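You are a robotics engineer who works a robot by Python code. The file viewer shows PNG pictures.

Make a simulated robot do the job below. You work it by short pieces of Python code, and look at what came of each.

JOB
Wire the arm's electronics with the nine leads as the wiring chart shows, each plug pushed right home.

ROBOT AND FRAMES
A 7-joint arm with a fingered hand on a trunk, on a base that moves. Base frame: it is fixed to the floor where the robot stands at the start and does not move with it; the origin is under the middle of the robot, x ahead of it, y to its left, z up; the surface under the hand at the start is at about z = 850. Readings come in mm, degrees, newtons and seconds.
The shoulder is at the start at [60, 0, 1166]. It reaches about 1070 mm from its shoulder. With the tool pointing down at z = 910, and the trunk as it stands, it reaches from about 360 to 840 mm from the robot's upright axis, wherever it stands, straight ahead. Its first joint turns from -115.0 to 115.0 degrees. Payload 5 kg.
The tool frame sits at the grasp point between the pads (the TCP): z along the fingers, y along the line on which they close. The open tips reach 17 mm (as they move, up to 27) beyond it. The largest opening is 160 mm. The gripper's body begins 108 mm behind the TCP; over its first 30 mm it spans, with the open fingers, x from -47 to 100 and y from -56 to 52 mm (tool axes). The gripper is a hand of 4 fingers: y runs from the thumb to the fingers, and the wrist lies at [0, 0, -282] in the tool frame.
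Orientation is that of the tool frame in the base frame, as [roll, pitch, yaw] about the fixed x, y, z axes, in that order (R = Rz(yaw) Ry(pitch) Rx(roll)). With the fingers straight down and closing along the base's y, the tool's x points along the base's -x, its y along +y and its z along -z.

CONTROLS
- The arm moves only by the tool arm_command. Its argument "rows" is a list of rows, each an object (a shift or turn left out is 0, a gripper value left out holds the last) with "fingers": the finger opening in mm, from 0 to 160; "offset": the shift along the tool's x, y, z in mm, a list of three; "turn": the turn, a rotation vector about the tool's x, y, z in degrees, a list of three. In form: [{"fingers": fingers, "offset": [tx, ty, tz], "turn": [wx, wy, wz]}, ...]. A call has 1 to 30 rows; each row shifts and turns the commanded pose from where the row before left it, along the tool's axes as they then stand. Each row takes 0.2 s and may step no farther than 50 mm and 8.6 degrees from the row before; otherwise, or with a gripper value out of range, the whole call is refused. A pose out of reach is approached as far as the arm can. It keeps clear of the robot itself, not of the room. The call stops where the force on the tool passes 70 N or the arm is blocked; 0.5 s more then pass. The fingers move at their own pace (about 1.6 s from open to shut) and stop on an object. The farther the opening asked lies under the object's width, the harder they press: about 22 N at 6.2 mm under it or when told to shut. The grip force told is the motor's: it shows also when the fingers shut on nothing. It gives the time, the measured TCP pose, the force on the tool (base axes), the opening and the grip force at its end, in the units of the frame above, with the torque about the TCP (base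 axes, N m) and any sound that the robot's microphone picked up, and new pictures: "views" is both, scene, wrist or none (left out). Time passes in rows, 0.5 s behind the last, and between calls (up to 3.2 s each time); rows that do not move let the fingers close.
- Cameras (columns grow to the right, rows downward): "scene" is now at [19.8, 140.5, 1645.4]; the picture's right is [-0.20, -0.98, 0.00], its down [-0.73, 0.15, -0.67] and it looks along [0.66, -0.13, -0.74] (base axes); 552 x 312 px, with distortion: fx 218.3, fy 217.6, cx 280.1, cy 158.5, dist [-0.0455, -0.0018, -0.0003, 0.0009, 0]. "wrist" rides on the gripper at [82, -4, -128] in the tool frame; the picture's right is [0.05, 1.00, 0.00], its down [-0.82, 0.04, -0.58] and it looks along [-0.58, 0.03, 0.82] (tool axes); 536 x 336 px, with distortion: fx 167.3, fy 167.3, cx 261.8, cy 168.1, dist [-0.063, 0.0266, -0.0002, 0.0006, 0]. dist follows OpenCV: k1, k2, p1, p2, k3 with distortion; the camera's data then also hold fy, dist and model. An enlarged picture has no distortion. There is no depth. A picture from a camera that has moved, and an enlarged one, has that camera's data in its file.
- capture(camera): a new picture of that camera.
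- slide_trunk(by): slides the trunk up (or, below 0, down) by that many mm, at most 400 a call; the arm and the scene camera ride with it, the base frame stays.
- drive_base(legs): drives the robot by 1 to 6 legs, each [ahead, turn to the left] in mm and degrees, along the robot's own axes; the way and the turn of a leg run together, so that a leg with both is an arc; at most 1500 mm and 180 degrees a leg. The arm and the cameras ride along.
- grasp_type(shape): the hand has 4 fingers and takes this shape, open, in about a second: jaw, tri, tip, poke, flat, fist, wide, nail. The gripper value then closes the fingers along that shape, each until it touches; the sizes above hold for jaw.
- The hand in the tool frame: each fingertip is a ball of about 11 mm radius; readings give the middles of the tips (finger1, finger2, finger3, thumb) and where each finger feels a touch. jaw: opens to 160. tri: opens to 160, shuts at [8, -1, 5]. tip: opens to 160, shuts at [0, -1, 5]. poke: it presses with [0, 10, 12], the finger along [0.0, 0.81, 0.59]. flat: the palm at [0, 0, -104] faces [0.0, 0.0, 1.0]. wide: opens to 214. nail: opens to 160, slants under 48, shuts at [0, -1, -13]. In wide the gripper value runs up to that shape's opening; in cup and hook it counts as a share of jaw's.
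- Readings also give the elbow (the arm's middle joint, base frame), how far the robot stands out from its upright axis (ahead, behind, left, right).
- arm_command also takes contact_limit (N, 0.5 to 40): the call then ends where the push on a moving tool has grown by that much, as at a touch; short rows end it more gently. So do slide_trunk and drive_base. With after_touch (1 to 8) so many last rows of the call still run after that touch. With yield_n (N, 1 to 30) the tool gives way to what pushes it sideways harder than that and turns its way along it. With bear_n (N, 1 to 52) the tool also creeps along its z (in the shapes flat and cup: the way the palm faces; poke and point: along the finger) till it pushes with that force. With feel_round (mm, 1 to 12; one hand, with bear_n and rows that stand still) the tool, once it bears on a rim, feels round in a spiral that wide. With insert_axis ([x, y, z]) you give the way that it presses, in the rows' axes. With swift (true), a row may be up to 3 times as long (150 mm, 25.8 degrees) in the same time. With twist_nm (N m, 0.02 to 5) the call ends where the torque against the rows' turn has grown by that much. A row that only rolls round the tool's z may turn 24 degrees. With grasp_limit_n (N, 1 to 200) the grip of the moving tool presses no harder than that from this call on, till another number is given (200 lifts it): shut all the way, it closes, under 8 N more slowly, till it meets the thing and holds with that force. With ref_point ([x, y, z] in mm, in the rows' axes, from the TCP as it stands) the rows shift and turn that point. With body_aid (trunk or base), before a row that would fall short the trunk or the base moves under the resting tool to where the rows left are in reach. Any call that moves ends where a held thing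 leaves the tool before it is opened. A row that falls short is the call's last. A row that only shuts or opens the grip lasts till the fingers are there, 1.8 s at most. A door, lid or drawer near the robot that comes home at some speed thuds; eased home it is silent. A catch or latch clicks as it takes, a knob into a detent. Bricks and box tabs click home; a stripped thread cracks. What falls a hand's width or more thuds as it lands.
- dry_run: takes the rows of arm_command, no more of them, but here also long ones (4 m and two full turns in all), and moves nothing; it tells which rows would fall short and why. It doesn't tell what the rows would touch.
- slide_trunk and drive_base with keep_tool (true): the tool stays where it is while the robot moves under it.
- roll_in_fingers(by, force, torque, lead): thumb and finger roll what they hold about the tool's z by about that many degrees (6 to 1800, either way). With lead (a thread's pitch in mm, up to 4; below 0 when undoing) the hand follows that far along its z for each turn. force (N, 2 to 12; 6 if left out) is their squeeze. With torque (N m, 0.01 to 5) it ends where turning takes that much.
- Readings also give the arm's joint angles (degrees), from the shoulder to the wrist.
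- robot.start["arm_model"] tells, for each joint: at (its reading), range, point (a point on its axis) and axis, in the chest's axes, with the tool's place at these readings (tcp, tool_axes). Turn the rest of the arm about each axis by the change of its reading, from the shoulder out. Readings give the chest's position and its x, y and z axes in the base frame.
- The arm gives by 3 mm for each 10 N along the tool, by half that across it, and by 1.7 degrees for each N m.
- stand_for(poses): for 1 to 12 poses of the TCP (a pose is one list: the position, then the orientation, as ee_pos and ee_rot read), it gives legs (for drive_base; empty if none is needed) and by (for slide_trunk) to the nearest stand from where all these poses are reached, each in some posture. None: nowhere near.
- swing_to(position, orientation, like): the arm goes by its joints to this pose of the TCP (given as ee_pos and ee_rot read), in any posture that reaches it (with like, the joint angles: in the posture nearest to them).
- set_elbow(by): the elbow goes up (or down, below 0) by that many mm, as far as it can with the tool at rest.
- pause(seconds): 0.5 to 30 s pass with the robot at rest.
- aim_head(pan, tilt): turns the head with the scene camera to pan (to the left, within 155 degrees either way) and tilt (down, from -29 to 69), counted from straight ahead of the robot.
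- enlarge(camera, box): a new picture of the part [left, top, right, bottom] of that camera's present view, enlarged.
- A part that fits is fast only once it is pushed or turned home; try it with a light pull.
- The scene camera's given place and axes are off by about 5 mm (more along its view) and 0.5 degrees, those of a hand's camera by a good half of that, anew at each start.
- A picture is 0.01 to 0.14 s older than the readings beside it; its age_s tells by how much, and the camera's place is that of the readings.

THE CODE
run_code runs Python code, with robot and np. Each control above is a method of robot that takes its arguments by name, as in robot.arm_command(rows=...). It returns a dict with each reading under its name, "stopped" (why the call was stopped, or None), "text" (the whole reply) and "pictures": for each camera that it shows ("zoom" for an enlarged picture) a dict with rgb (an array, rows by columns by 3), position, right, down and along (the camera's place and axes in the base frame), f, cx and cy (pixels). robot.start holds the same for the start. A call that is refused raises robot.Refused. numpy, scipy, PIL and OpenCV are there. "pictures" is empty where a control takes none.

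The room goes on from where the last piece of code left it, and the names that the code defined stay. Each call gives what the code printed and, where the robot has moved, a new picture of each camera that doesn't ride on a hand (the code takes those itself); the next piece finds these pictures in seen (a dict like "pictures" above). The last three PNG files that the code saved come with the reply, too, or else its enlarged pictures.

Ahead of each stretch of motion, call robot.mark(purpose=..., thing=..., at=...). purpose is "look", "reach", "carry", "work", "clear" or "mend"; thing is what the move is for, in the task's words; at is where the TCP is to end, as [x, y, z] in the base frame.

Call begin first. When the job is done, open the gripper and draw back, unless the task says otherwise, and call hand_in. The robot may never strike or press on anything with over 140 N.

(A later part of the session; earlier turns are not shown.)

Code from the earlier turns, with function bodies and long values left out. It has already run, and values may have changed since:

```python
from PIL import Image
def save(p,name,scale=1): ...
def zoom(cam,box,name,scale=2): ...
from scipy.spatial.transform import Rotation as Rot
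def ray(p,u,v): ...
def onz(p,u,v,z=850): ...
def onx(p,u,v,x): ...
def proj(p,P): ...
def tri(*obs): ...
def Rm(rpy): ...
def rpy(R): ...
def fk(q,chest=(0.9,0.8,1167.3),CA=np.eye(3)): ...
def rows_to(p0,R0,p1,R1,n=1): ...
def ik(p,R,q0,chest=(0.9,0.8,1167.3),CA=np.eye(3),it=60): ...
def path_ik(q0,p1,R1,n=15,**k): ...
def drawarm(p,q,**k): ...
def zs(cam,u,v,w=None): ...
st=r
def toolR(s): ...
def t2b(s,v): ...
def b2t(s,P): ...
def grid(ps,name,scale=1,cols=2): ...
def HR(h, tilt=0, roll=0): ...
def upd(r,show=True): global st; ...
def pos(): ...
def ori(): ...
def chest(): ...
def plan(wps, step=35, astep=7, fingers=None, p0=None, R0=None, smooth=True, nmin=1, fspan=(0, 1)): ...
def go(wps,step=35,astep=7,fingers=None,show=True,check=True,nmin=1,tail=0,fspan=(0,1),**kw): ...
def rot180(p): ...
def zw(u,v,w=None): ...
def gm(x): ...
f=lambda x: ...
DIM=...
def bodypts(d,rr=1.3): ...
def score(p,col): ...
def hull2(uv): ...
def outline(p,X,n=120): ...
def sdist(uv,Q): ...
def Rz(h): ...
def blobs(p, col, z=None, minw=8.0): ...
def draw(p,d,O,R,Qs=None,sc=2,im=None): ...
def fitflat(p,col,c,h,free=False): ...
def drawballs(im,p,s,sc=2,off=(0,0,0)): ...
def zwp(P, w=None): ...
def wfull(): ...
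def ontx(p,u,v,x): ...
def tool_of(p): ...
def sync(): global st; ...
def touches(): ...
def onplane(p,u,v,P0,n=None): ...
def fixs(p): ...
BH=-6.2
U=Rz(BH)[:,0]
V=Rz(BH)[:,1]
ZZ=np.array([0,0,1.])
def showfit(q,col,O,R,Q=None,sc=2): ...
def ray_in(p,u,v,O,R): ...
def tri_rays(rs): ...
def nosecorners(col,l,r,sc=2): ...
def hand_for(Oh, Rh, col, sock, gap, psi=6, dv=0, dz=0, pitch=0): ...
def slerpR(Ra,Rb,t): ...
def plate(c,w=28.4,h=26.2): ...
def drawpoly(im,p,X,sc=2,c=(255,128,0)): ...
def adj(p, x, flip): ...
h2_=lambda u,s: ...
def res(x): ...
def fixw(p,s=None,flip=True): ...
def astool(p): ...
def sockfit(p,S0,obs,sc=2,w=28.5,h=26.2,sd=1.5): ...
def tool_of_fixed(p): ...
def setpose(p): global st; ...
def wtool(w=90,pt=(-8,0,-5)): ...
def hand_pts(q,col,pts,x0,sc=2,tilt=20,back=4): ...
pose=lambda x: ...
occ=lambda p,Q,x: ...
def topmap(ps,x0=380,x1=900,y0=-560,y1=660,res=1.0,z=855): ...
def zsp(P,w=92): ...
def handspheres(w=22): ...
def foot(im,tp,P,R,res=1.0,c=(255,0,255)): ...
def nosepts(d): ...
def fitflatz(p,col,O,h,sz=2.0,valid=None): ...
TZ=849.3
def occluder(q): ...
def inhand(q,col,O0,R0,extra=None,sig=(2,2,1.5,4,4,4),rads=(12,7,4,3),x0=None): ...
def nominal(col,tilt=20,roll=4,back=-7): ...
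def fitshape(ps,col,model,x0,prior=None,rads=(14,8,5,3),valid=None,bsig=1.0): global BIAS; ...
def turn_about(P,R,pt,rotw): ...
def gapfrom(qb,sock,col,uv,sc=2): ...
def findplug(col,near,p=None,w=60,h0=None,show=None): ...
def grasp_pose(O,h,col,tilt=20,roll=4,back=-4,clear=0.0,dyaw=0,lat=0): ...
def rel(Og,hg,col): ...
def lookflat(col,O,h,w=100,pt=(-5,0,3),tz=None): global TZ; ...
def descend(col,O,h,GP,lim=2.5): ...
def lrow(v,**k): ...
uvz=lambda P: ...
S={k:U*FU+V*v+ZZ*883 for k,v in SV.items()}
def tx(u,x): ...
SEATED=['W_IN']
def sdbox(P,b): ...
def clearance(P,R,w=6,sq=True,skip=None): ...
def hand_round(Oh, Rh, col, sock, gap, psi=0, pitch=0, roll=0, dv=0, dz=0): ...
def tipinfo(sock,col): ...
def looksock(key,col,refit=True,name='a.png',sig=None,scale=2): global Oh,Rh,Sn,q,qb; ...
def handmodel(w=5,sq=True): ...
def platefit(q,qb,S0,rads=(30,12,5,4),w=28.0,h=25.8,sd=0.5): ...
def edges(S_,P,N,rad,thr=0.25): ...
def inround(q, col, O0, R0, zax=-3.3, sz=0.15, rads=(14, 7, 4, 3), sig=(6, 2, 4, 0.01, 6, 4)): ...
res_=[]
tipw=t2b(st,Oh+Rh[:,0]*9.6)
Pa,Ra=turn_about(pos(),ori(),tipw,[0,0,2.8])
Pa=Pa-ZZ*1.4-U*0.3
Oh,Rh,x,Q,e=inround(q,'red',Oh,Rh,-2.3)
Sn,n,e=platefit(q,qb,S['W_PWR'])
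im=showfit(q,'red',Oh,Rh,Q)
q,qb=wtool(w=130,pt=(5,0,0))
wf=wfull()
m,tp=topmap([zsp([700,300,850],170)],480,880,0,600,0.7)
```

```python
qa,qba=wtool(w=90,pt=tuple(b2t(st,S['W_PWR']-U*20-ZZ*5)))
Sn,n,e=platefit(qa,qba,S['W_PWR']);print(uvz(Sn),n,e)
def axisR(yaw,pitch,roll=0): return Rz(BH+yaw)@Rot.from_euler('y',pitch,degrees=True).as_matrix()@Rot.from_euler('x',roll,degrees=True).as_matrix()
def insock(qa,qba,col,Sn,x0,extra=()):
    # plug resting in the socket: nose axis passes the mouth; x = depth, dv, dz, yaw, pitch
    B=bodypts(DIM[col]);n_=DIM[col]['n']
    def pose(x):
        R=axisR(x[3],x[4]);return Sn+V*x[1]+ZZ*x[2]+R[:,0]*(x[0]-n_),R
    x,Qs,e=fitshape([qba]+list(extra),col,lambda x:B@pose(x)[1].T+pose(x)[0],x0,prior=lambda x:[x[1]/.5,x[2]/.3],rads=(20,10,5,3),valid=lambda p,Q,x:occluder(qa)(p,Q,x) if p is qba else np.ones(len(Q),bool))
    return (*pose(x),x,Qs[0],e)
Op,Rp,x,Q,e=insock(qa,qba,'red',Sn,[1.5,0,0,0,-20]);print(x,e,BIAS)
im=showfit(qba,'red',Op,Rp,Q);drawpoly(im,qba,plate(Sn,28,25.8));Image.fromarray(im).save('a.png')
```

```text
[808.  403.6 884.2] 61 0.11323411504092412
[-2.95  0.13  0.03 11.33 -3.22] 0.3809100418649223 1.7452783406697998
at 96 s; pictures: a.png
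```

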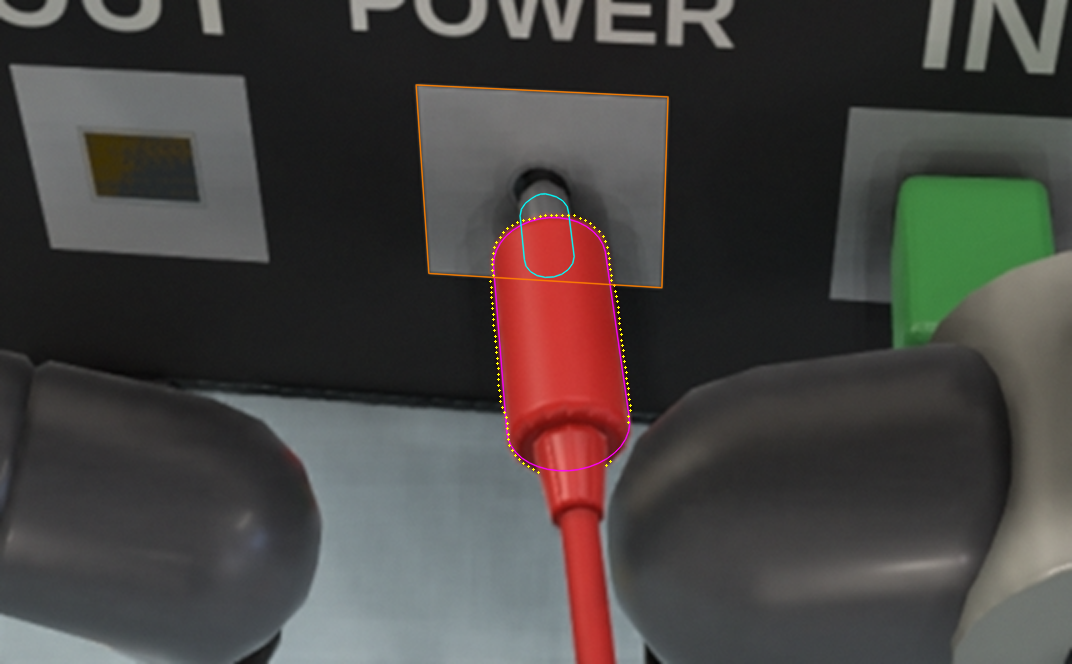

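```python
def insock2(qa,qba,col,Sn,depth,x0):
    B=bodypts(DIM[col]);n_=DIM[col]['n']
    def pose(x):
        R=axisR(x[2],x[3]);return Sn+V*x[0]+ZZ*x[1]+R[:,0]*(depth-n_),R
    x,Qs,e=fitshape([qba],col,lambda x:B@pose(x)[1].T+pose(x)[0],x0,prior=lambda x:[x[0]/.5,x[1]/.6],rads=(20,10,5,3),valid=occluder(qa))
    return (*pose(x),x,Qs[0],e)
for dp in(-1,0,1):
    Op,Rp,x,Q,e=insock2(qa,qba,'red',Sn,dp,[0,0,11,-8]);print(dp,x,round(e,2),round(BIAS,1),uvz(Op-Rp[:,0]*27.8-Sn))
Op,Rp,x,Q,e=insock2(qa,qba,'red',Sn,0,[0,0,11,-8])
PK=np.array([-8,-1.9,-5.0]);rear=Op-Rp[:,0]*27.8
RK=HR(BH+8,10,-8);PKp=rear-Rp[:,0]*3.0-RK@PK-ZZ*0.5
print(PKp,clearance(PKp,RK,w=19,sq=False),clearance(PKp,RK,w=2,sq=False))
RK2=HR(BH+5,10,-8)
for d_ in(0,5,9.6): print(d_,clearance(Sn-U*(37.4-d_)-RK2@PK,RK2,w=2,sq=False),clearance(Sn-U*(37.4-d_)-RK2@PK,RK2,w=2,sq=True))
r=go([(PKp+ZZ*16-U*4,RK),(PKp+ZZ*9,RK)],step=10,fingers=17,tail=2)
qa,qba=wtool(w=90,pt=(-12,0,-3))
Sn,n,e=platefit(qa,qba,S['W_PWR']);print(uvz(Sn),n,e)
Op,Rp,x,Q,e=insock2(qa,qba,'red',Sn,0,[0,0,11,-8]);print(x,e,BIAS,'rear in tool',b2t(st,Op-Rp[:,0]*27.8))
im=showfit(qba,'red',Op,Rp,Q);drawpoly(im,qba,plate(Sn,28,25.8));Image.fromarray(im).save('a.png')
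```

```text
-1 [ 0.08 -1.01 11.54 -4.75] 0.45 2.0 [-37.5  -7.6  -4.2]
0 [ 0.06 -1.53 11.69 -5.69] 0.48 2.1 [-36.4  -7.5  -5.2]
1 [ 0.02 -1.68 12.06 -8.1 ] 0.49 1.8 [-35.2  -7.5  -6.8]
[799.82 311.01 871.68] {'thumb:W_IN': -2.6, 'F+:tab': 3.1} {'thumb:W_IN': -1.5, 'F+:tab': 3.1}
0 {} {'F+:tab': 0.2}
5 {'thumb:W_IN': 5.1} {'thumb:W_IN': 5.1, 'F+:tab': 0.2}
9.6 {'thumb:W_IN': 2.1} {'thumb:W_IN': 2.1, 'F+:tab': 0.2}
| t=97.5 ee_pos=[800.0, 311.7, 883.5] ee_rot=[-171.8, 9.6, -176.9] contact_force=[0.0, 0.6, -0.4] moment=[0.02, 0.03, -0.02] gripper_width=17.3 finger_force=0.1 fingertips=[[29.5, 123.2, -13.9], [-0.4, 19.4, -10.7], [-30.0, 123.4, -12.4], [-0.4, -21.3, -13.3]] joint angles=[-13.5, 58.4, 30.4, 72.2, -64.2, 67.4, -54.2]
    {'mean force': [0.37, -0.23, -0.19], "joints allow a turn about the tool's z of": [300.0, -120.0]}
[809.2 404.3 884.6] 40 0.09140247940316389
[ 0.03 -0.44 11.76 -7.92] 0.47097240888118563 0.8528043086279621 rear in tool [-8.9   0.11  4.8 ]
at 98 s; pictures: scene, a.png
```

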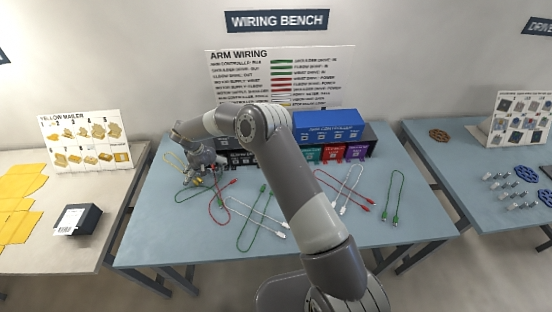

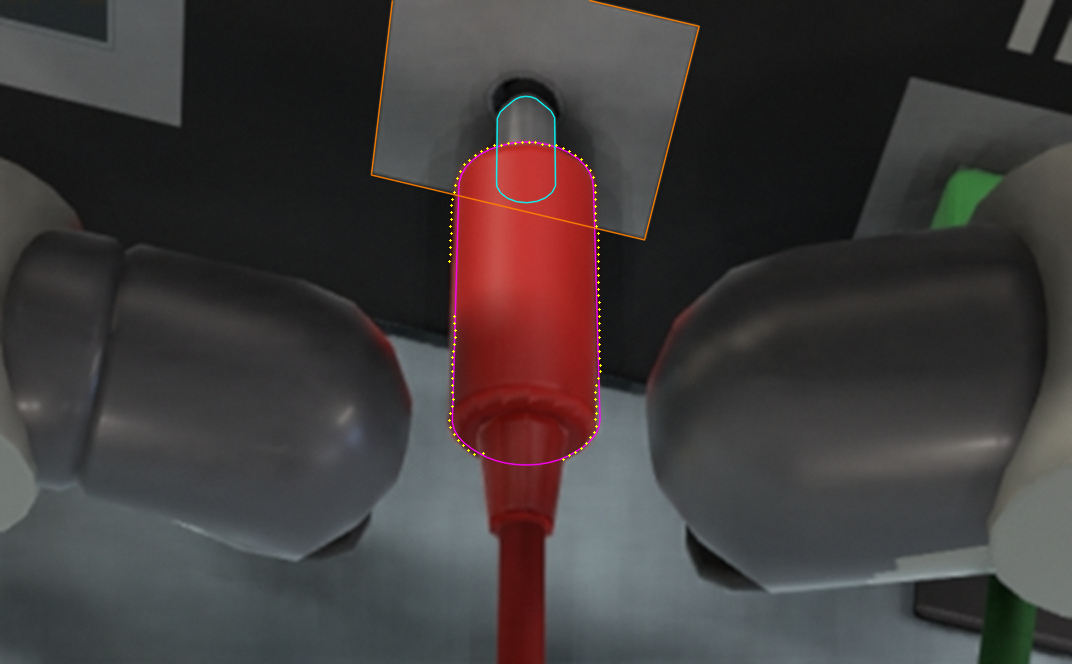

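```python
dl=b2t(st,Op-Rp[:,0]*27.8)-np.array([-11,-1.9,-5.3])
r=go([(t2b(st,dl),None)],step=3.5,tail=2,check=False)
qa,qba=wtool(w=90,pt=(-12,0,-3))
Sn,n,e=platefit(qa,qba,S['W_PWR']);print(uvz(Sn),n,e)
Op,Rp,x,Q,e=insock2(qa,qba,'red',Sn,0,[0,0,11,-8]);rt=b2t(st,Op-Rp[:,0]*27.8);print(x,e,BIAS,'rear in tool',rt)
im=showfit(qba,'red',Op,Rp,Q,sc=1)
if abs(rt[1]+1.9)<2.2 and -8<rt[2]<-3.5 and rt[0]<-8.5:
    r=upd(robot.arm_command(rows=[dict(fingers=1.5)]))
    qa,qba=wtool(w=90,pt=(-12,0,-3))
grid([im,qa],'a.png',2,cols=1)
```

```text
| t=99.0 ee_pos=[799.3, 311.6, 871.2] ee_rot=[-171.8, 9.6, -176.9] contact_force=[-0.8, -0.3, 1.3] moment=[-0.02, 0.0, 0.04] gripper_width=17.3 finger_force=0.2 fingertips=[[29.5, 123.2, -13.9], [-0.4, 19.4, -10.7], [-30.0, 123.4, -12.4], [-0.4, -21.3, -13.3]] joint angles=[-13.8, 59.3, 30.0, 72.1, -64.4, 66.4, -53.4]
    {'mean force': [-0.16, 0.12, 0.67], 'touch': [None, None, None, [-7.3, -43.3, -8.3]], "joints allow a turn about the tool's z of": [300.0, -120.0]}
[      808.8    -30965.2 -32963068.8] 0 4.856081547152674e-07
[ 0.  0. 11. -8.] 9 0.0 rear in tool [ 5621157.3   4611426.57 32152138.86]
at 99 s; pictures: scene, a.png
```

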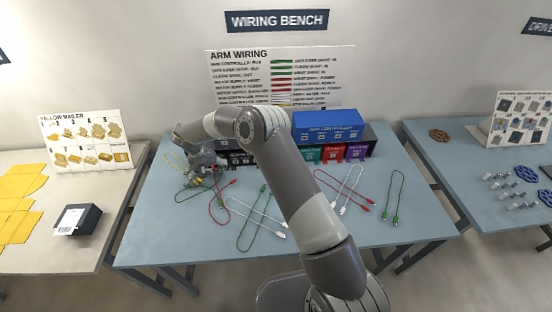

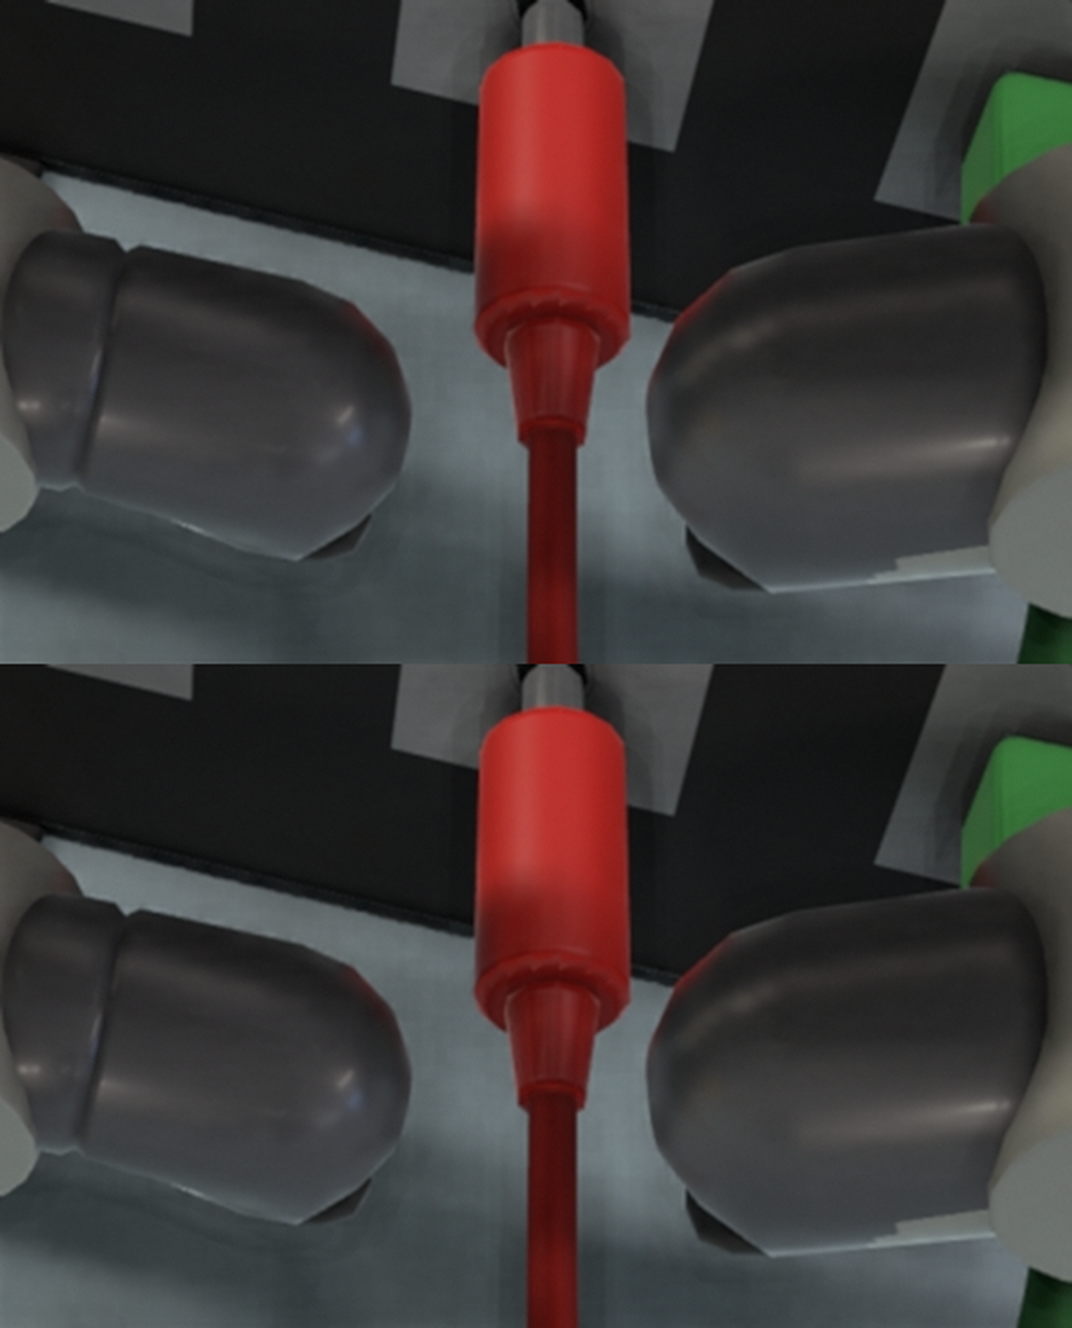

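```python
def sockcrop(key,w=90,dz=-4):
    qa,qba=wtool(w=w,pt=tuple(b2t(st,S[key]-U*12+ZZ*dz)))
    Sn,n,e=platefit(qa,qba,S[key]);assert n>12 and np.linalg.norm(Sn-S[key])<9,(Sn,n)
    print('socket',uvz(Sn),n,round(e,2));return qa,qba,Sn
qa,qba,Sn=sockcrop('W_PWR')
Op,Rp,x,Q,e=insock2(qa,qba,'red',Sn,0,[0,0,11,-8]);rt=b2t(st,Op-Rp[:,0]*27.8);print(x,e,BIAS,'rear in tool',rt)
im=showfit(qba,'red',Op,Rp,Q);drawpoly(im,qba,plate(Sn,28,25.8));Image.fromarray(im).save('a.png')
```

```text
socket [808.  403.8 885.2] 61 0.07
[ 0.04 -0.42 11.91 -9.01] 0.47736215072036714 0.9132741873110792 rear in tool [-11.28  -2.12  -5.11]
at 99 s; pictures: a.png
```

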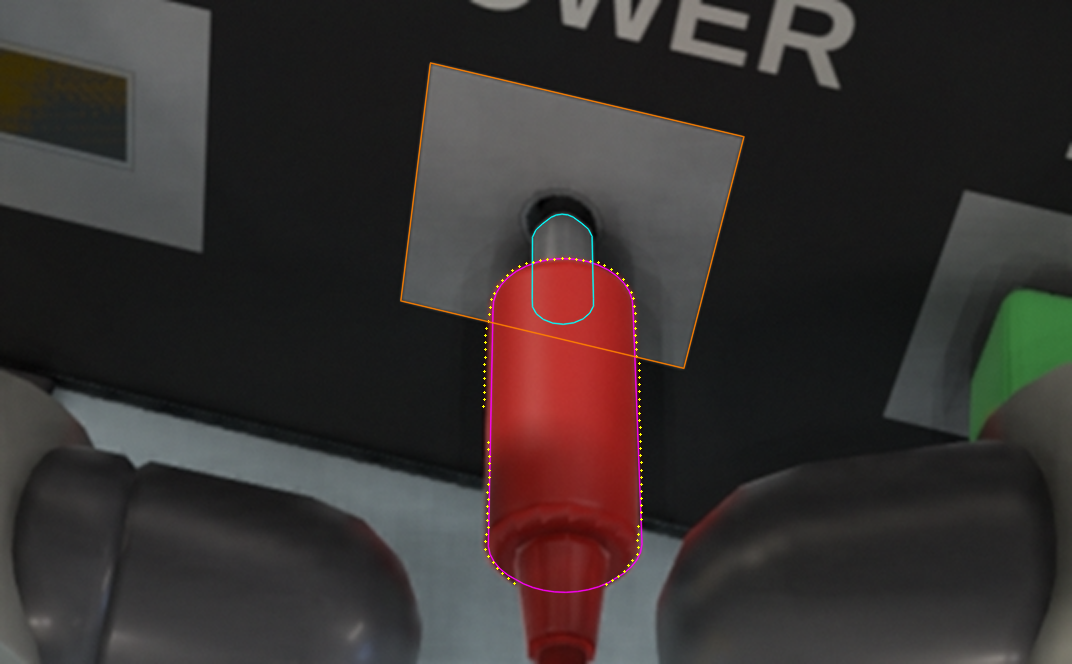

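```python
r=upd(robot.arm_command(rows=[dict(fingers=1.5)]))
qa,qba=wtool(w=90,pt=(-18,0,-8))
RK2=HR(BH+5,10,-7)
robot.mark(purpose='work',thing='red plug home into WRIST DRIVE POWER',at=[float(v) for v in Sn-U*27.8-RK2@PK])
Pa=Sn-U*(37.4+0.8)-RK2@PK
r=go([(Pa,RK2)],step=2.0,astep=1,tail=1,contact_limit=4,check=False)
qc,qbc=wtool(w=90,pt=(-18,0,-8))
grid([qa,qc],'a.png',2,cols=1)
```

```text
| t=100.3 ee_pos=[799.2, 311.5, 871.2] ee_rot=[-171.8, 9.6, -176.9] contact_force=[0.0, 0.1, 0.0] moment=[0.0, 0.01, -0.01] gripper_width=0.0 finger_force=4.5 fingertips=[[29.5, 123.2, -13.9], [0.4, 7.2, -9.8], [-30.0, 122.2, -12.0], [-0.2, -12.6, -13.3]] joint angles=[-13.8, 59.3, 30.0, 72.1, -64.4, 66.4, -53.4]
    {'mean force': [-0.46, -0.29, 0.97], 'touch': [None, [-5.4, 0.1, -3.9], None, [-5.2, -3.3, -3.9]], "joints allow a turn about the tool's z of": [300.0, -120.0]}
| t=102.1 ee_pos=[802.1, 318.3, 876.7] ee_rot=[-173.0, 9.5, -179.4] contact_force=[-2.2, 0.4, 1.0] moment=[0.25, 0.09, -0.04] gripper_width=0.0 finger_force=5.5 fingertips=[[29.5, 103.4, 0.7], [0.4, 7.2, -9.8], [-30.0, 101.6, 2.2], [-0.7, -13.7, -13.4]] joint angles=[-13.8, 59.4, 30.4, 70.9, -63.3, 67.1, -52.6]
    {'stopped': "stopped in row 6: the force on the tool changed by as much as was asked; the commanded pose now lies on the row's line, as far along as the tool got", 'touch': [[32.5, 105.1, 9.0], [-5.8, -0.9, -1.9], None, [-5.9, -3.7, -3.2]], "joints allow a turn about the tool's z of": [300.0, -120.0], 'stopped in row 6': "the force on the tool changed by as much as was asked; the commanded pose now lies on the row's line, as far along as the tool got"}
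at 102 s; pictures: scene, a.png
```

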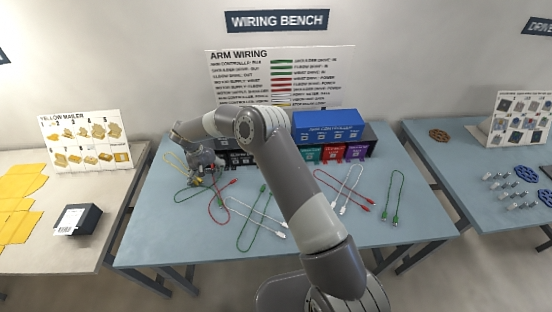

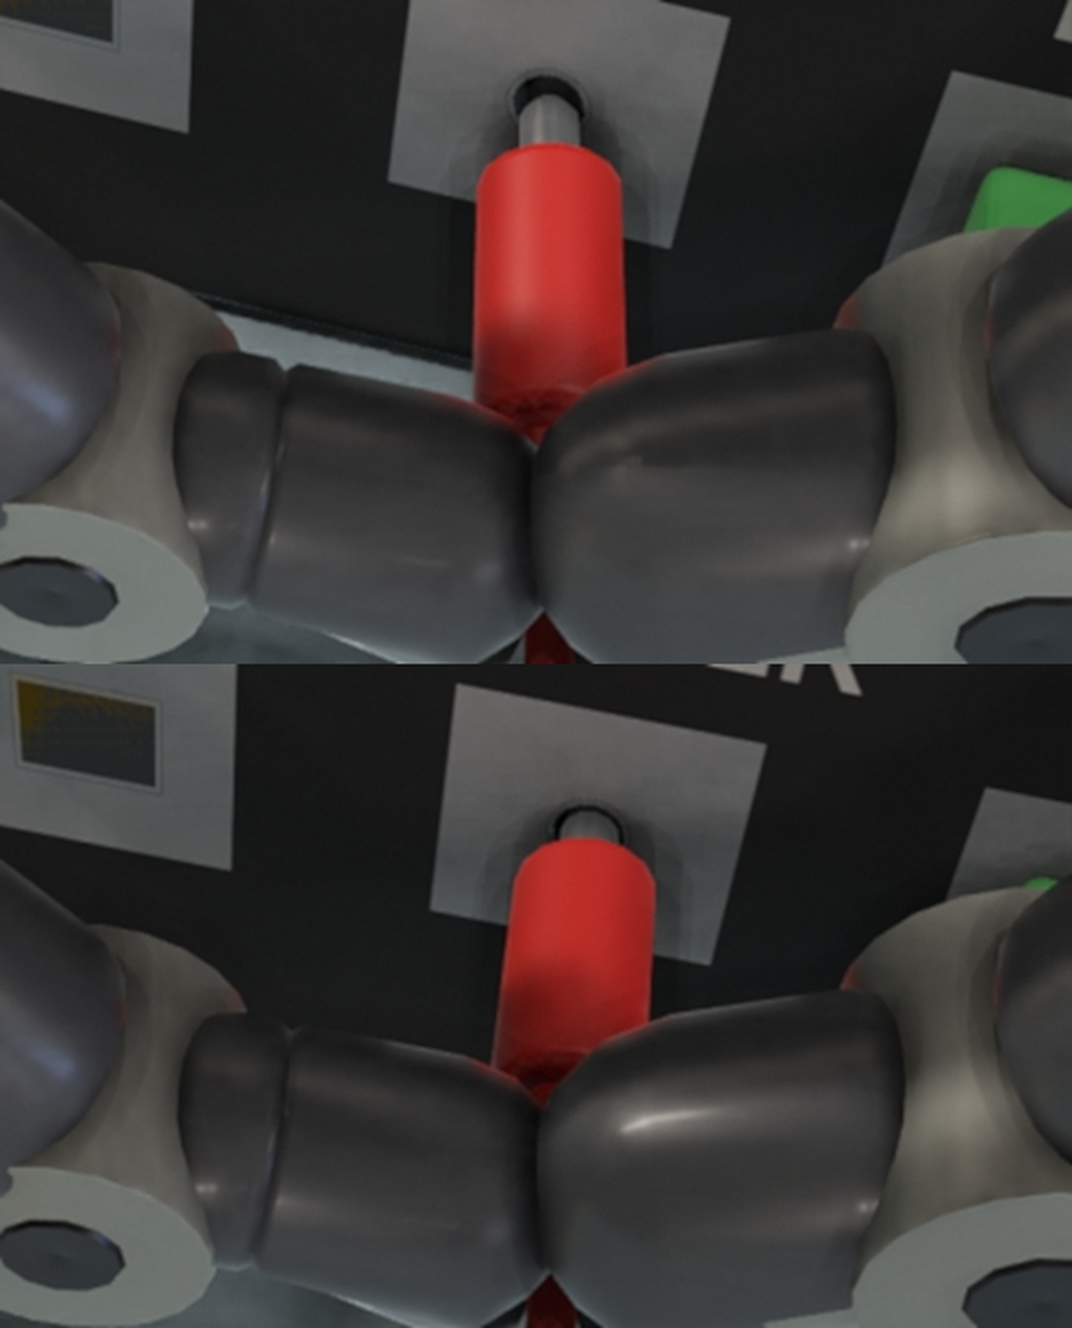

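```python
r=go([(pos()+U*13+ZZ*0.3,None)],step=1.2,contact_limit=18,check=False)
qa,qba,Sn=sockcrop('W_PWR',dz=-8)
save(qa,'a.png',2)
```

```text
| t=104.8 ee_pos=[806.3, 319.7, 876.3] ee_rot=[-173.3, 9.1, -179.0] contact_force=[-17.3, 0.4, 3.0] moment=[0.36, 0.15, 0.15] gripper_width=0.0 finger_force=4.7 fingertips=[[29.5, 103.4, 0.7], [0.4, 7.2, -9.8], [-29.8, 99.5, 1.8], [-0.7, -13.7, -13.4]] joint angles=[-13.9, 60.5, 30.4, 68.8, -62.9, 68.0, -54.6]
    {'touch': [[32.1, 104.1, 9.0], [-3.9, -0.1, -3.7], None, [-4.9, -3.8, -3.3]], "joints allow a turn about the tool's z of": [290.0, -120.0]}
socket [809.1 403.6 884.5] 61 0.06
at 105 s; pictures: scene, a.png
```

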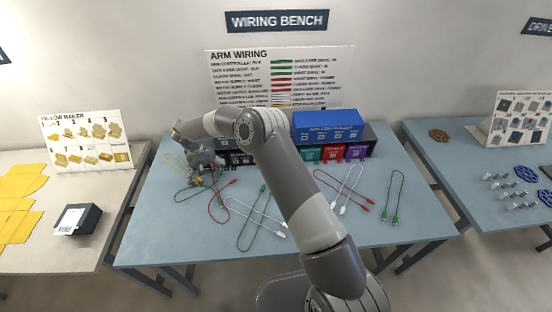

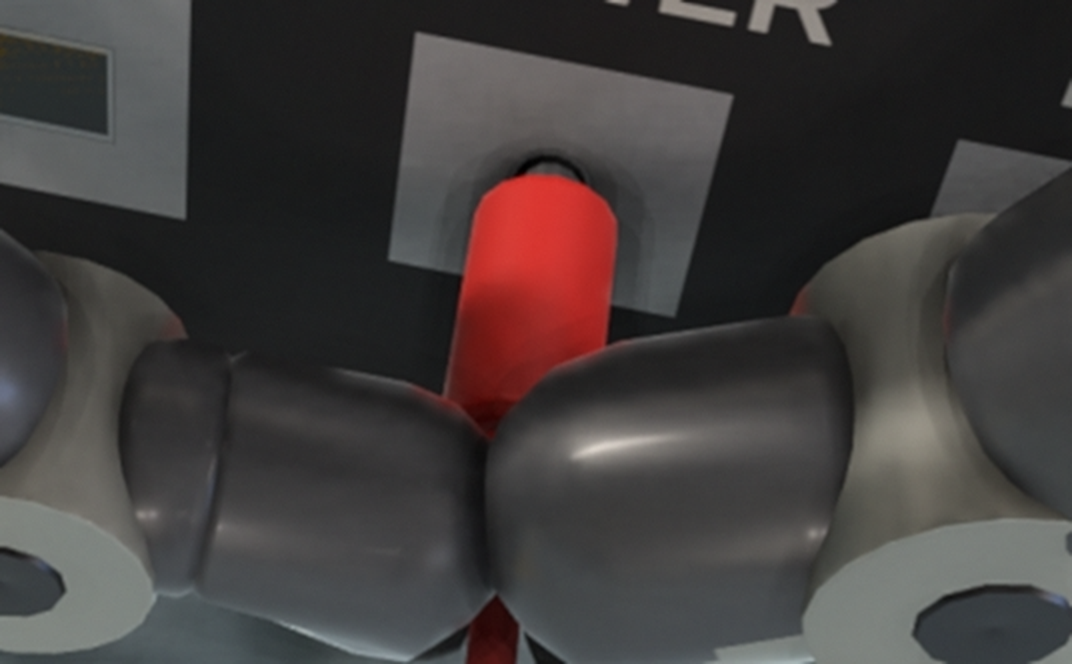

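```python
def insock3(qa,qba,col,Sn,x0,sz=.3):
    B=bodypts(DIM[col]);n_=DIM[col]['n']
    def pose(x):
        R=axisR(x[3],x[4]);return Sn+V*x[1]+ZZ*x[2]+R[:,0]*(x[0]-n_),R
    x,Qs,e=fitshape([qba],col,lambda x:B@pose(x)[1].T+pose(x)[0],x0,prior=lambda x:[x[1]/.5,x[2]/.05,(pose(x)[0]-pose(x)[1][:,0]*DIM[col]['L']-t2b(st,PK))[2]/sz],rads=(14,8,5,3),valid=occluder(qa))
    return (*pose(x),x,Qs[0],e)
Op,Rp,x,Q,e=insock3(qa,qba,'red',Sn,[5,0,0,0,0]);print(x,e,BIAS,'pocket off axis',uvz(t2b(st,PK)-Sn),'rear in tool',b2t(st,Op-Rp[:,0]*27.8))
print(clearance(pos(),ori(),w=0))
im=showfit(qba,'red',Op,Rp,Q,sc=1);grid([im,wfull()],'a.png',1.5)
```

```text
[ 4.05  0.24  0.    3.93 -3.89] 0.32713968673612936 1.3351898355890082 pocket off axis [-33.8  -0.1  -2.2] rear in tool [-8.35 -3.86 -4.67]
{'thumb:W_IN': 3.2, 'F+:tab': 1.4}
at 105 s; pictures: a.png
```

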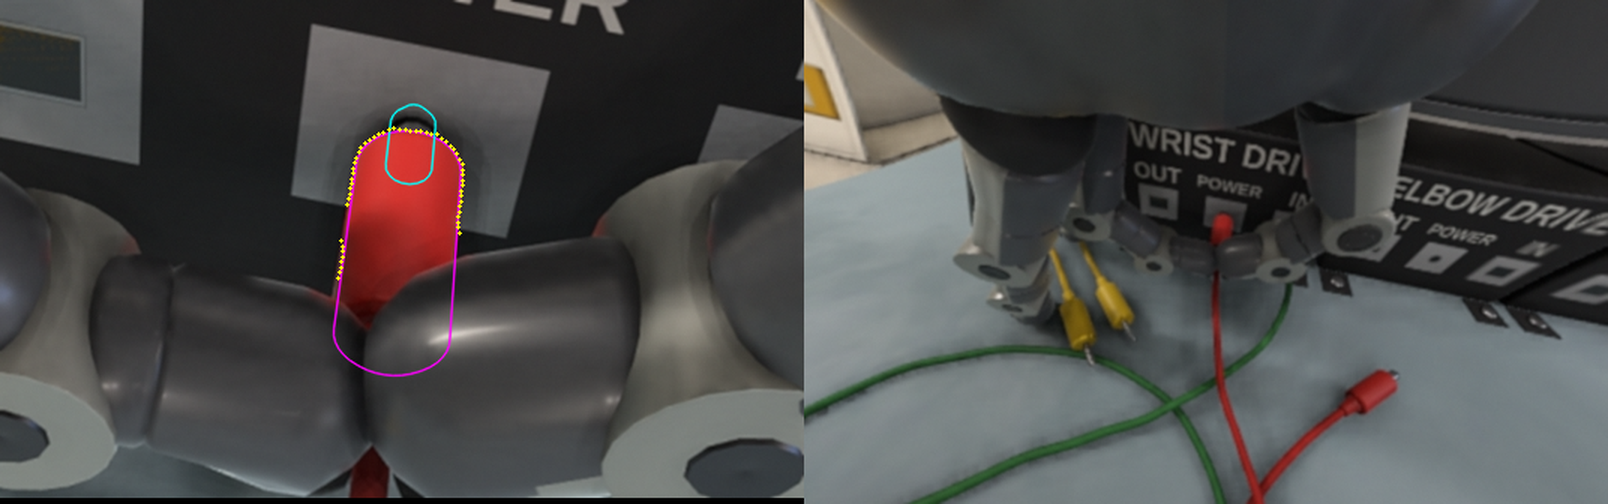

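```python
r=go([(pos()+V*1.5+ZZ*2.5,None),(pos()+V*1.5+ZZ*2.5+U*5,None)],step=0.8,contact_limit=12,check=False)
qa,qba,Sn=sockcrop('W_PWR',dz=-8)
Op,Rp,x,Q,e=insock3(qa,qba,'red',Sn,[6,0,0,0,0]);print(x,e,BIAS,'pocket off axis',uvz(t2b(st,PK)-Sn),'rear in tool',b2t(st,Op-Rp[:,0]*27.8))
save(qa,'a.png',2)
```

```text
| t=107.2 ee_pos=[812.8, 318.6, 877.6] ee_rot=[-172.9, 9.1, -179.5] contact_force=[-15.4, 1.1, -1.2] moment=[0.11, 0.04, -0.01] gripper_width=0.0 finger_force=5.5 fingertips=[[29.6, 101.8, 1.4], [-0.8, 8.5, -9.8], [-29.8, 99.5, 1.8], [-0.1, -13.9, -12.0]] joint angles=[-14.4, 61.1, 29.9, 66.7, -62.9, 69.4, -55.7]
    {'touch': [[31.6, 103.3, 11.2], [-3.6, 0.7, -3.4], None, [-6.7, -5.7, -1.5]], "joints allow a turn about the tool's z of": [290.0, -120.0], 'heard': 'snap'}
socket [807.9 404.7 883.9] 57 0.09
[7.97 0.06 0.   4.68 0.13] 0.3171578616467847 1.5017172059873822 pocket off axis [-26.9   0.1   0.1] rear in tool [-5.29 -4.06 -5.14]
at 107 s; pictures: scene, a.png
```

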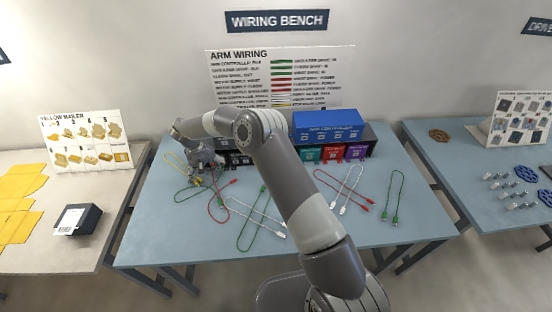

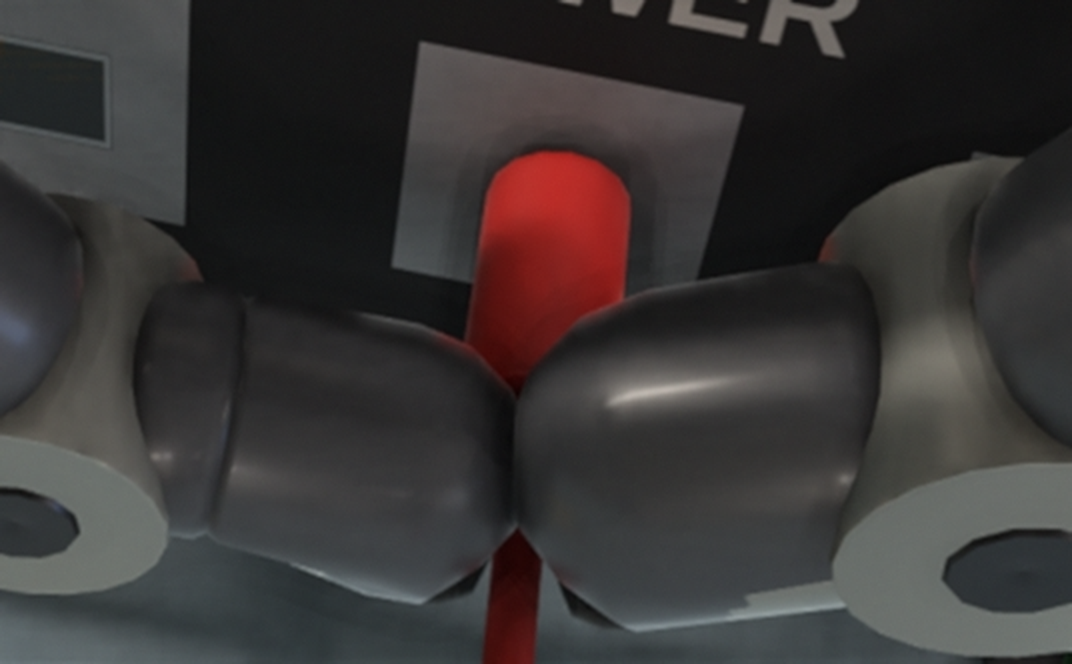

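```python
SEATED.append('W_PWR')
robot.mark(purpose='clear',thing='red plug seated in WRIST DRIVE POWER',at=[float(v) for v in pos()-U*45+ZZ*35])
r=go([(pos()-U*11,None)],step=3,check=False)
r=upd(robot.arm_command(rows=[dict(fingers=20)]))
p0=pos();r=go([(p0-U*12+ZZ*14,None),(p0-U*45+ZZ*38,HR(BH+5,15,2))],step=14,check=False,tail=2)
qa,qba,Sn=sockcrop('W_PWR',dz=-6)
d0=dict(DIM['red'])
def mdl(x): return bodypts(dict(d0,L=x[0],W=x[1],H=x[1]))@axisR(x[2],x[3]).T+Sn+V*x[4]-U*x[5]
x,Qs,e=fitshape([qba],'red',mdl,[27.8,12.4,0,0,0,0.3],prior=lambda x:[x[3]/.1,x[4]/.5],rads=(14,8,5,3),valid=occluder(qa),bsig=.05);print(x,e,BIAS)
save(qa,'a.png',2)
```

```text
| t=108.5 ee_pos=[812.1, 318.7, 879.2] ee_rot=[-172.8, 9.8, -179.5] contact_force=[2.8, 0.8, -0.7] moment=[0.04, 0.05, -0.06] gripper_width=0.0 finger_force=4.5 fingertips=[[29.8, 101.3, 2.5], [-0.8, 8.5, -9.8], [-29.8, 99.5, 1.8], [0.3, -12.6, -12.5]] joint angles=[-14.4, 60.1, 29.7, 68.5, -63.1, 68.3, -54.1]
    {'touch': [None, [-2.8, 0.7, -2.3], None, [-5.4, -5.0, -1.9]], "joints allow a turn about the tool's z of": [290.0, -120.0]}
| t=109.6 ee_pos=[809.1, 319.2, 879.4] ee_rot=[-172.7, 9.7, -179.3] contact_force=[-0.4, 0.0, 0.1] moment=[0.0, 0.06, 0.01] gripper_width=19.4 finger_force=0.1 fingertips=[[30.3, 124.3, -15.4], [0.3, 20.8, -12.8], [-30.3, 124.1, -14.2], [0.4, -23.4, -13.3]] joint angles=[-14.5, 60.0, 29.7, 68.8, -63.1, 68.2, -54.0]
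    {'mean force': [1.33, 0.15, -0.03], "joints allow a turn about the tool's z of": [290.0, -120.0]}
| t=111.3 ee_pos=[764.2, 324.0, 916.5] ee_rot=[177.9, 15.2, 178.3] contact_force=[-0.2, -0.4, 0.3] moment=[0.0, -0.03, 0.01] gripper_width=19.7 finger_force=0.1 fingertips=[[30.3, 124.3, -15.4], [0.3, 20.8, -12.8], [-30.3, 124.1, -14.2], [0.4, -23.4, -13.3]] joint angles=[-7.8, 47.6, 33.8, 90.1, -60.9, 49.5, -37.5]
    {'mean force': [0.04, 0.08, -0.06], "joints allow a turn about the tool's z of": [300.0, -140.0]}
socket [808.5 403.3 884.4] 59 0.1
[27.85 12.93  3.26  0.01 -0.34  1.27] 0.2980480727916477 -0.0005363470606345182
at 111 s; pictures: scene, a.png
```

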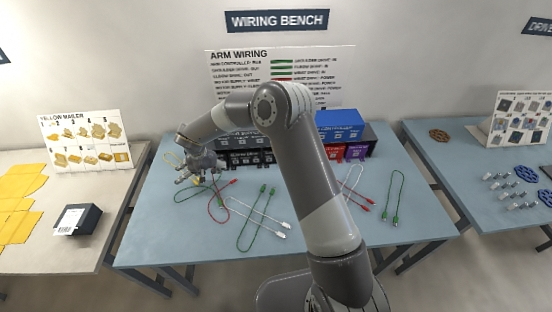

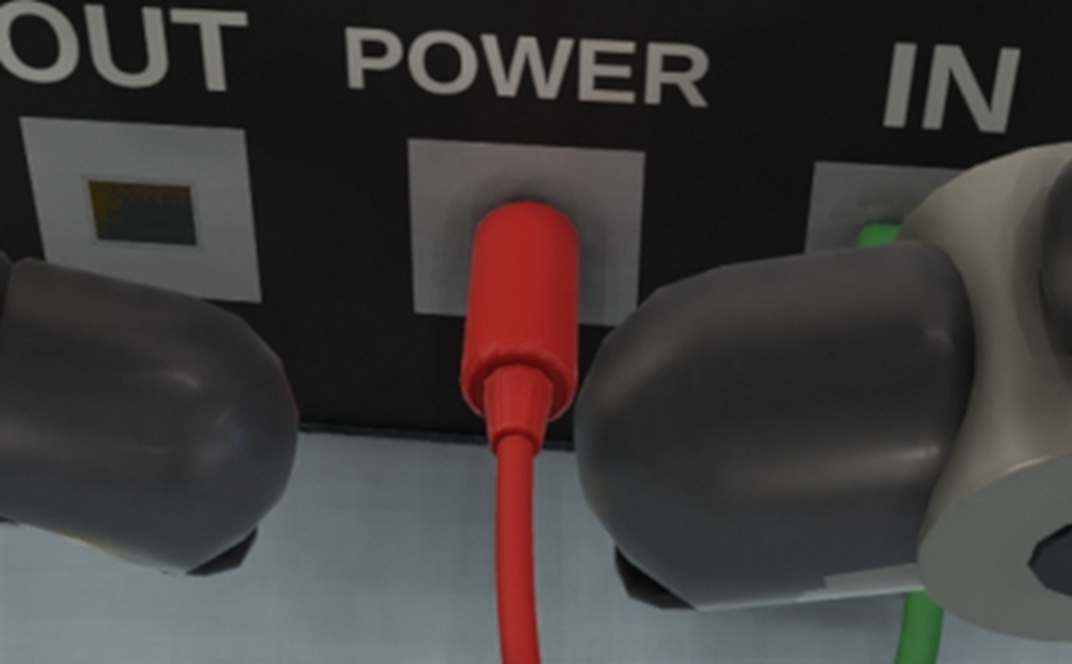

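```python
DIM['red'].update(W=12.8,H=12.8)
Og,hg,p=findplug('green',[645,293],h0=-170)
GP=dict(tilt=20,roll=4,back=-4)
G,RG=grasp_pose(Og,hg,'green',**GP)
m,tp=topmap([zsp([690,260,850],130)],560,860,100,450,0.4);foot(m,tp,G,RG,0.4)
Image.fromarray(m).save('a.png')
def trypath(wps,**k):
    rows,poses=plan(wps,**k);q_=np.array(st['joint angles'],float);mx=0;mn=99
    for p_,R_ in poses:
        q2,e=ik(p_,R_,q_,**chest());mx=max(mx,e);q_=q2;c=clearance(p_,R_,w=20,sq=False);mn=min([mn]+[v for k_,v in c.items() if not k_.endswith('tab')])
    print('rows',len(rows),'end q',q_.round(0),'err',round(mx,1),'min clear',mn, robot.dry_run(rows=rows[:30])['text'].split('\n')[0]);return q_
for mid in(-90,90):
    trypath([(pos()*0.4+G*0.6+ZZ*45-U*20,HR(mid,12,3)),(G+ZZ*30,RG)],step=30,astep=8)
```

```text
plug [638.19 288.99 855.4 ] -162.3 0.18
rows 22 end q [-25.  55.  10.  73. -32.  86.  83.] err 0.0 min clear 99 every row is in reach
rows 26 end q [   3.   75.   65.   73.  -90.  108. -172.] err 459.0 min clear 99 would fall short: row 17, 18, 19, 20, 21, 22, 23, 24, 25, 26 (row 17: joint 7 at its end (1 is at the shoulder); short by 4.0 mm and 8.0 degrees; another posture of the arm reaches the last pose; with body_aid the robot looks for a place from which the rows are in reach)
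at 111 s; pictures: scene, a.png
```

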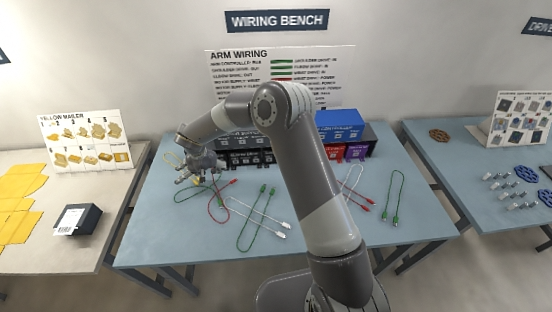

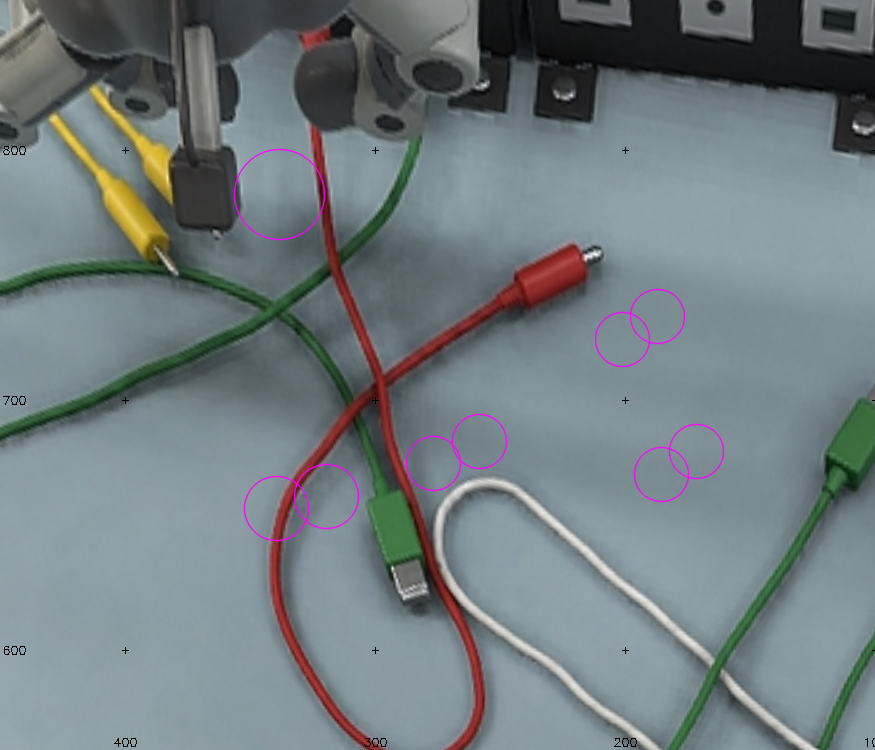

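```python
GP=dict(tilt=20,roll=5,back=-4)
Og=Og+[-1,-2,0]
G,RG=grasp_pose(Og,hg,'green',clear=17,**GP)
robot.mark(purpose='reach',thing='second plug of the green lead for ELBOW DRIVE OUT',at=[float(v) for v in G-ZZ*17])
r=go([(pos()*0.35+G*0.65+ZZ*35-U*15,HR(-85,12,3)),(G+ZZ*18,RG),(G,RG)],step=30,astep=8,fingers=22,tail=3)
Og,hg,im=lookflat('green',Og,hg,w=110)
grid([im],'a.png',2,cols=1)
```

```text
| t=116.5 ee_pos=[662.0, 292.6, 871.6] ee_rot=[174.6, 20.1, 15.8] contact_force=[0.0, -0.4, -0.7] moment=[0.0, -0.02, 0.02] gripper_width=21.3 finger_force=0.0 fingertips=[[30.3, 124.3, -15.4], [0.2, 21.9, -10.4], [-30.3, 124.1, -14.2], [0.4, -23.4, -13.3]] joint angles=[-24.8, 56.2, 10.0, 73.1, -33.4, 86.0, 84.3]
    {'mean force': [0.26, -0.25, -0.14], "joints allow a turn about the tool's z of": [170.0, -270.0]}
plug [632.17 287.05 855.4 ] -162.7 e 0.28 bias -0.6 back,lat,nailh [-8.5 -0.3 18.3]
at 117 s; pictures: scene, a.png
```

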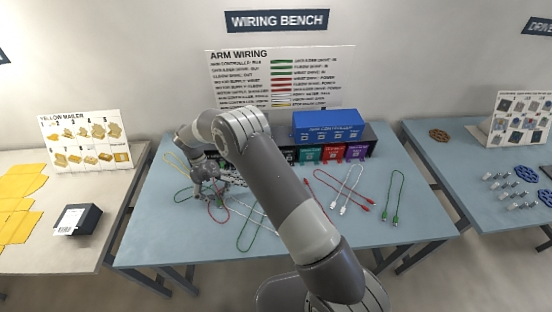

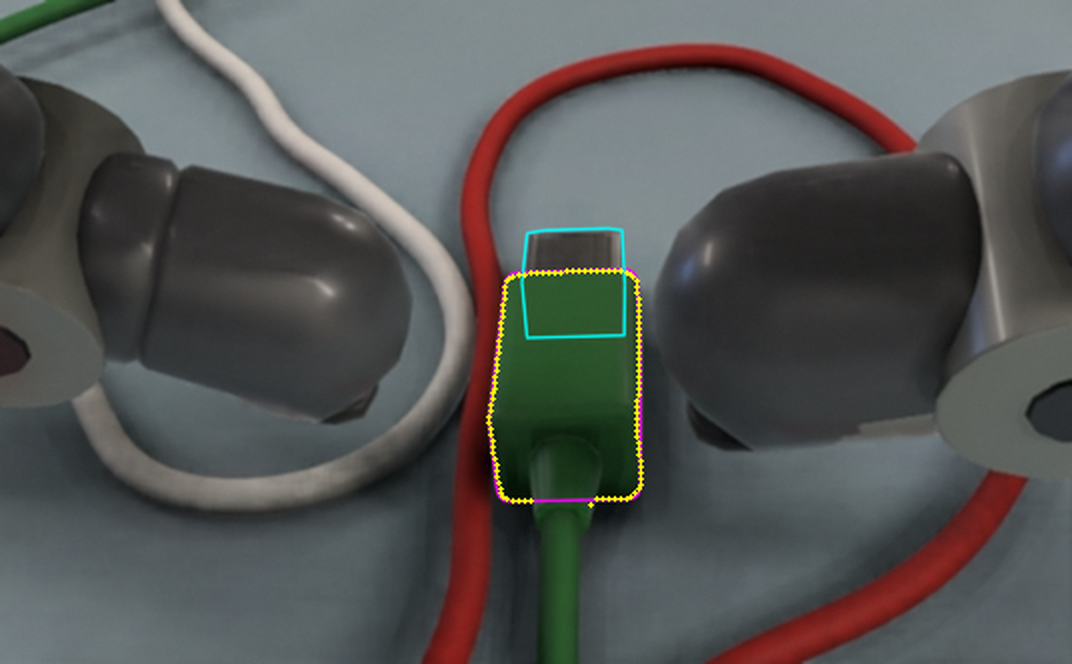

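```python
r=descend('green',Og+Rz(hg)[:,0]*-1.0,hg,GP,lim=3)
def tz_touch(qb):
    t=touches()[3]
    return t[2]-0.7 if t is not None and t[2]<851.8 else TZ
Og,hg,im=lookflat('green',Og,hg,w=90,tz=tz_touch)
grid([im],'a.png',2,cols=1)
```

```text
| t=119.6 ee_pos=[660.3, 293.0, 852.2] ee_rot=[175.2, 20.1, 15.5] contact_force=[1.1, -0.9, 2.2] moment=[0.07, -0.01, -0.01] gripper_width=21.9 finger_force=0.0 fingertips=[[30.3, 124.3, -15.4], [0.2, 21.9, -10.4], [-30.3, 124.1, -14.2], [0.4, -23.4, -13.3]] joint angles=[-24.6, 57.4, 10.1, 74.0, -32.1, 82.9, 85.7]
    {'stopped': "stopped in row 5: the force on the tool changed by as much as was asked; the commanded pose now lies on the row's line, as far along as the tool got", 'touch': [None, None, None, [7.9, -25.1, -2.5]], "joints allow a turn about the tool's z of": [160.0, -270.0], 'stopped in row 5': "the force on the tool changed by as much as was asked; the commanded pose now lies on the row's line, as far along as the tool got"}
[None, None, None, array([660.8, 319.3, 849.9])]
plug [631.02 285.11 855.  ] -162.7 e 0.34 bias -0.1 back,lat,nailh [-6.9 -0.7 -0.7]
at 120 s; pictures: scene, a.png
```

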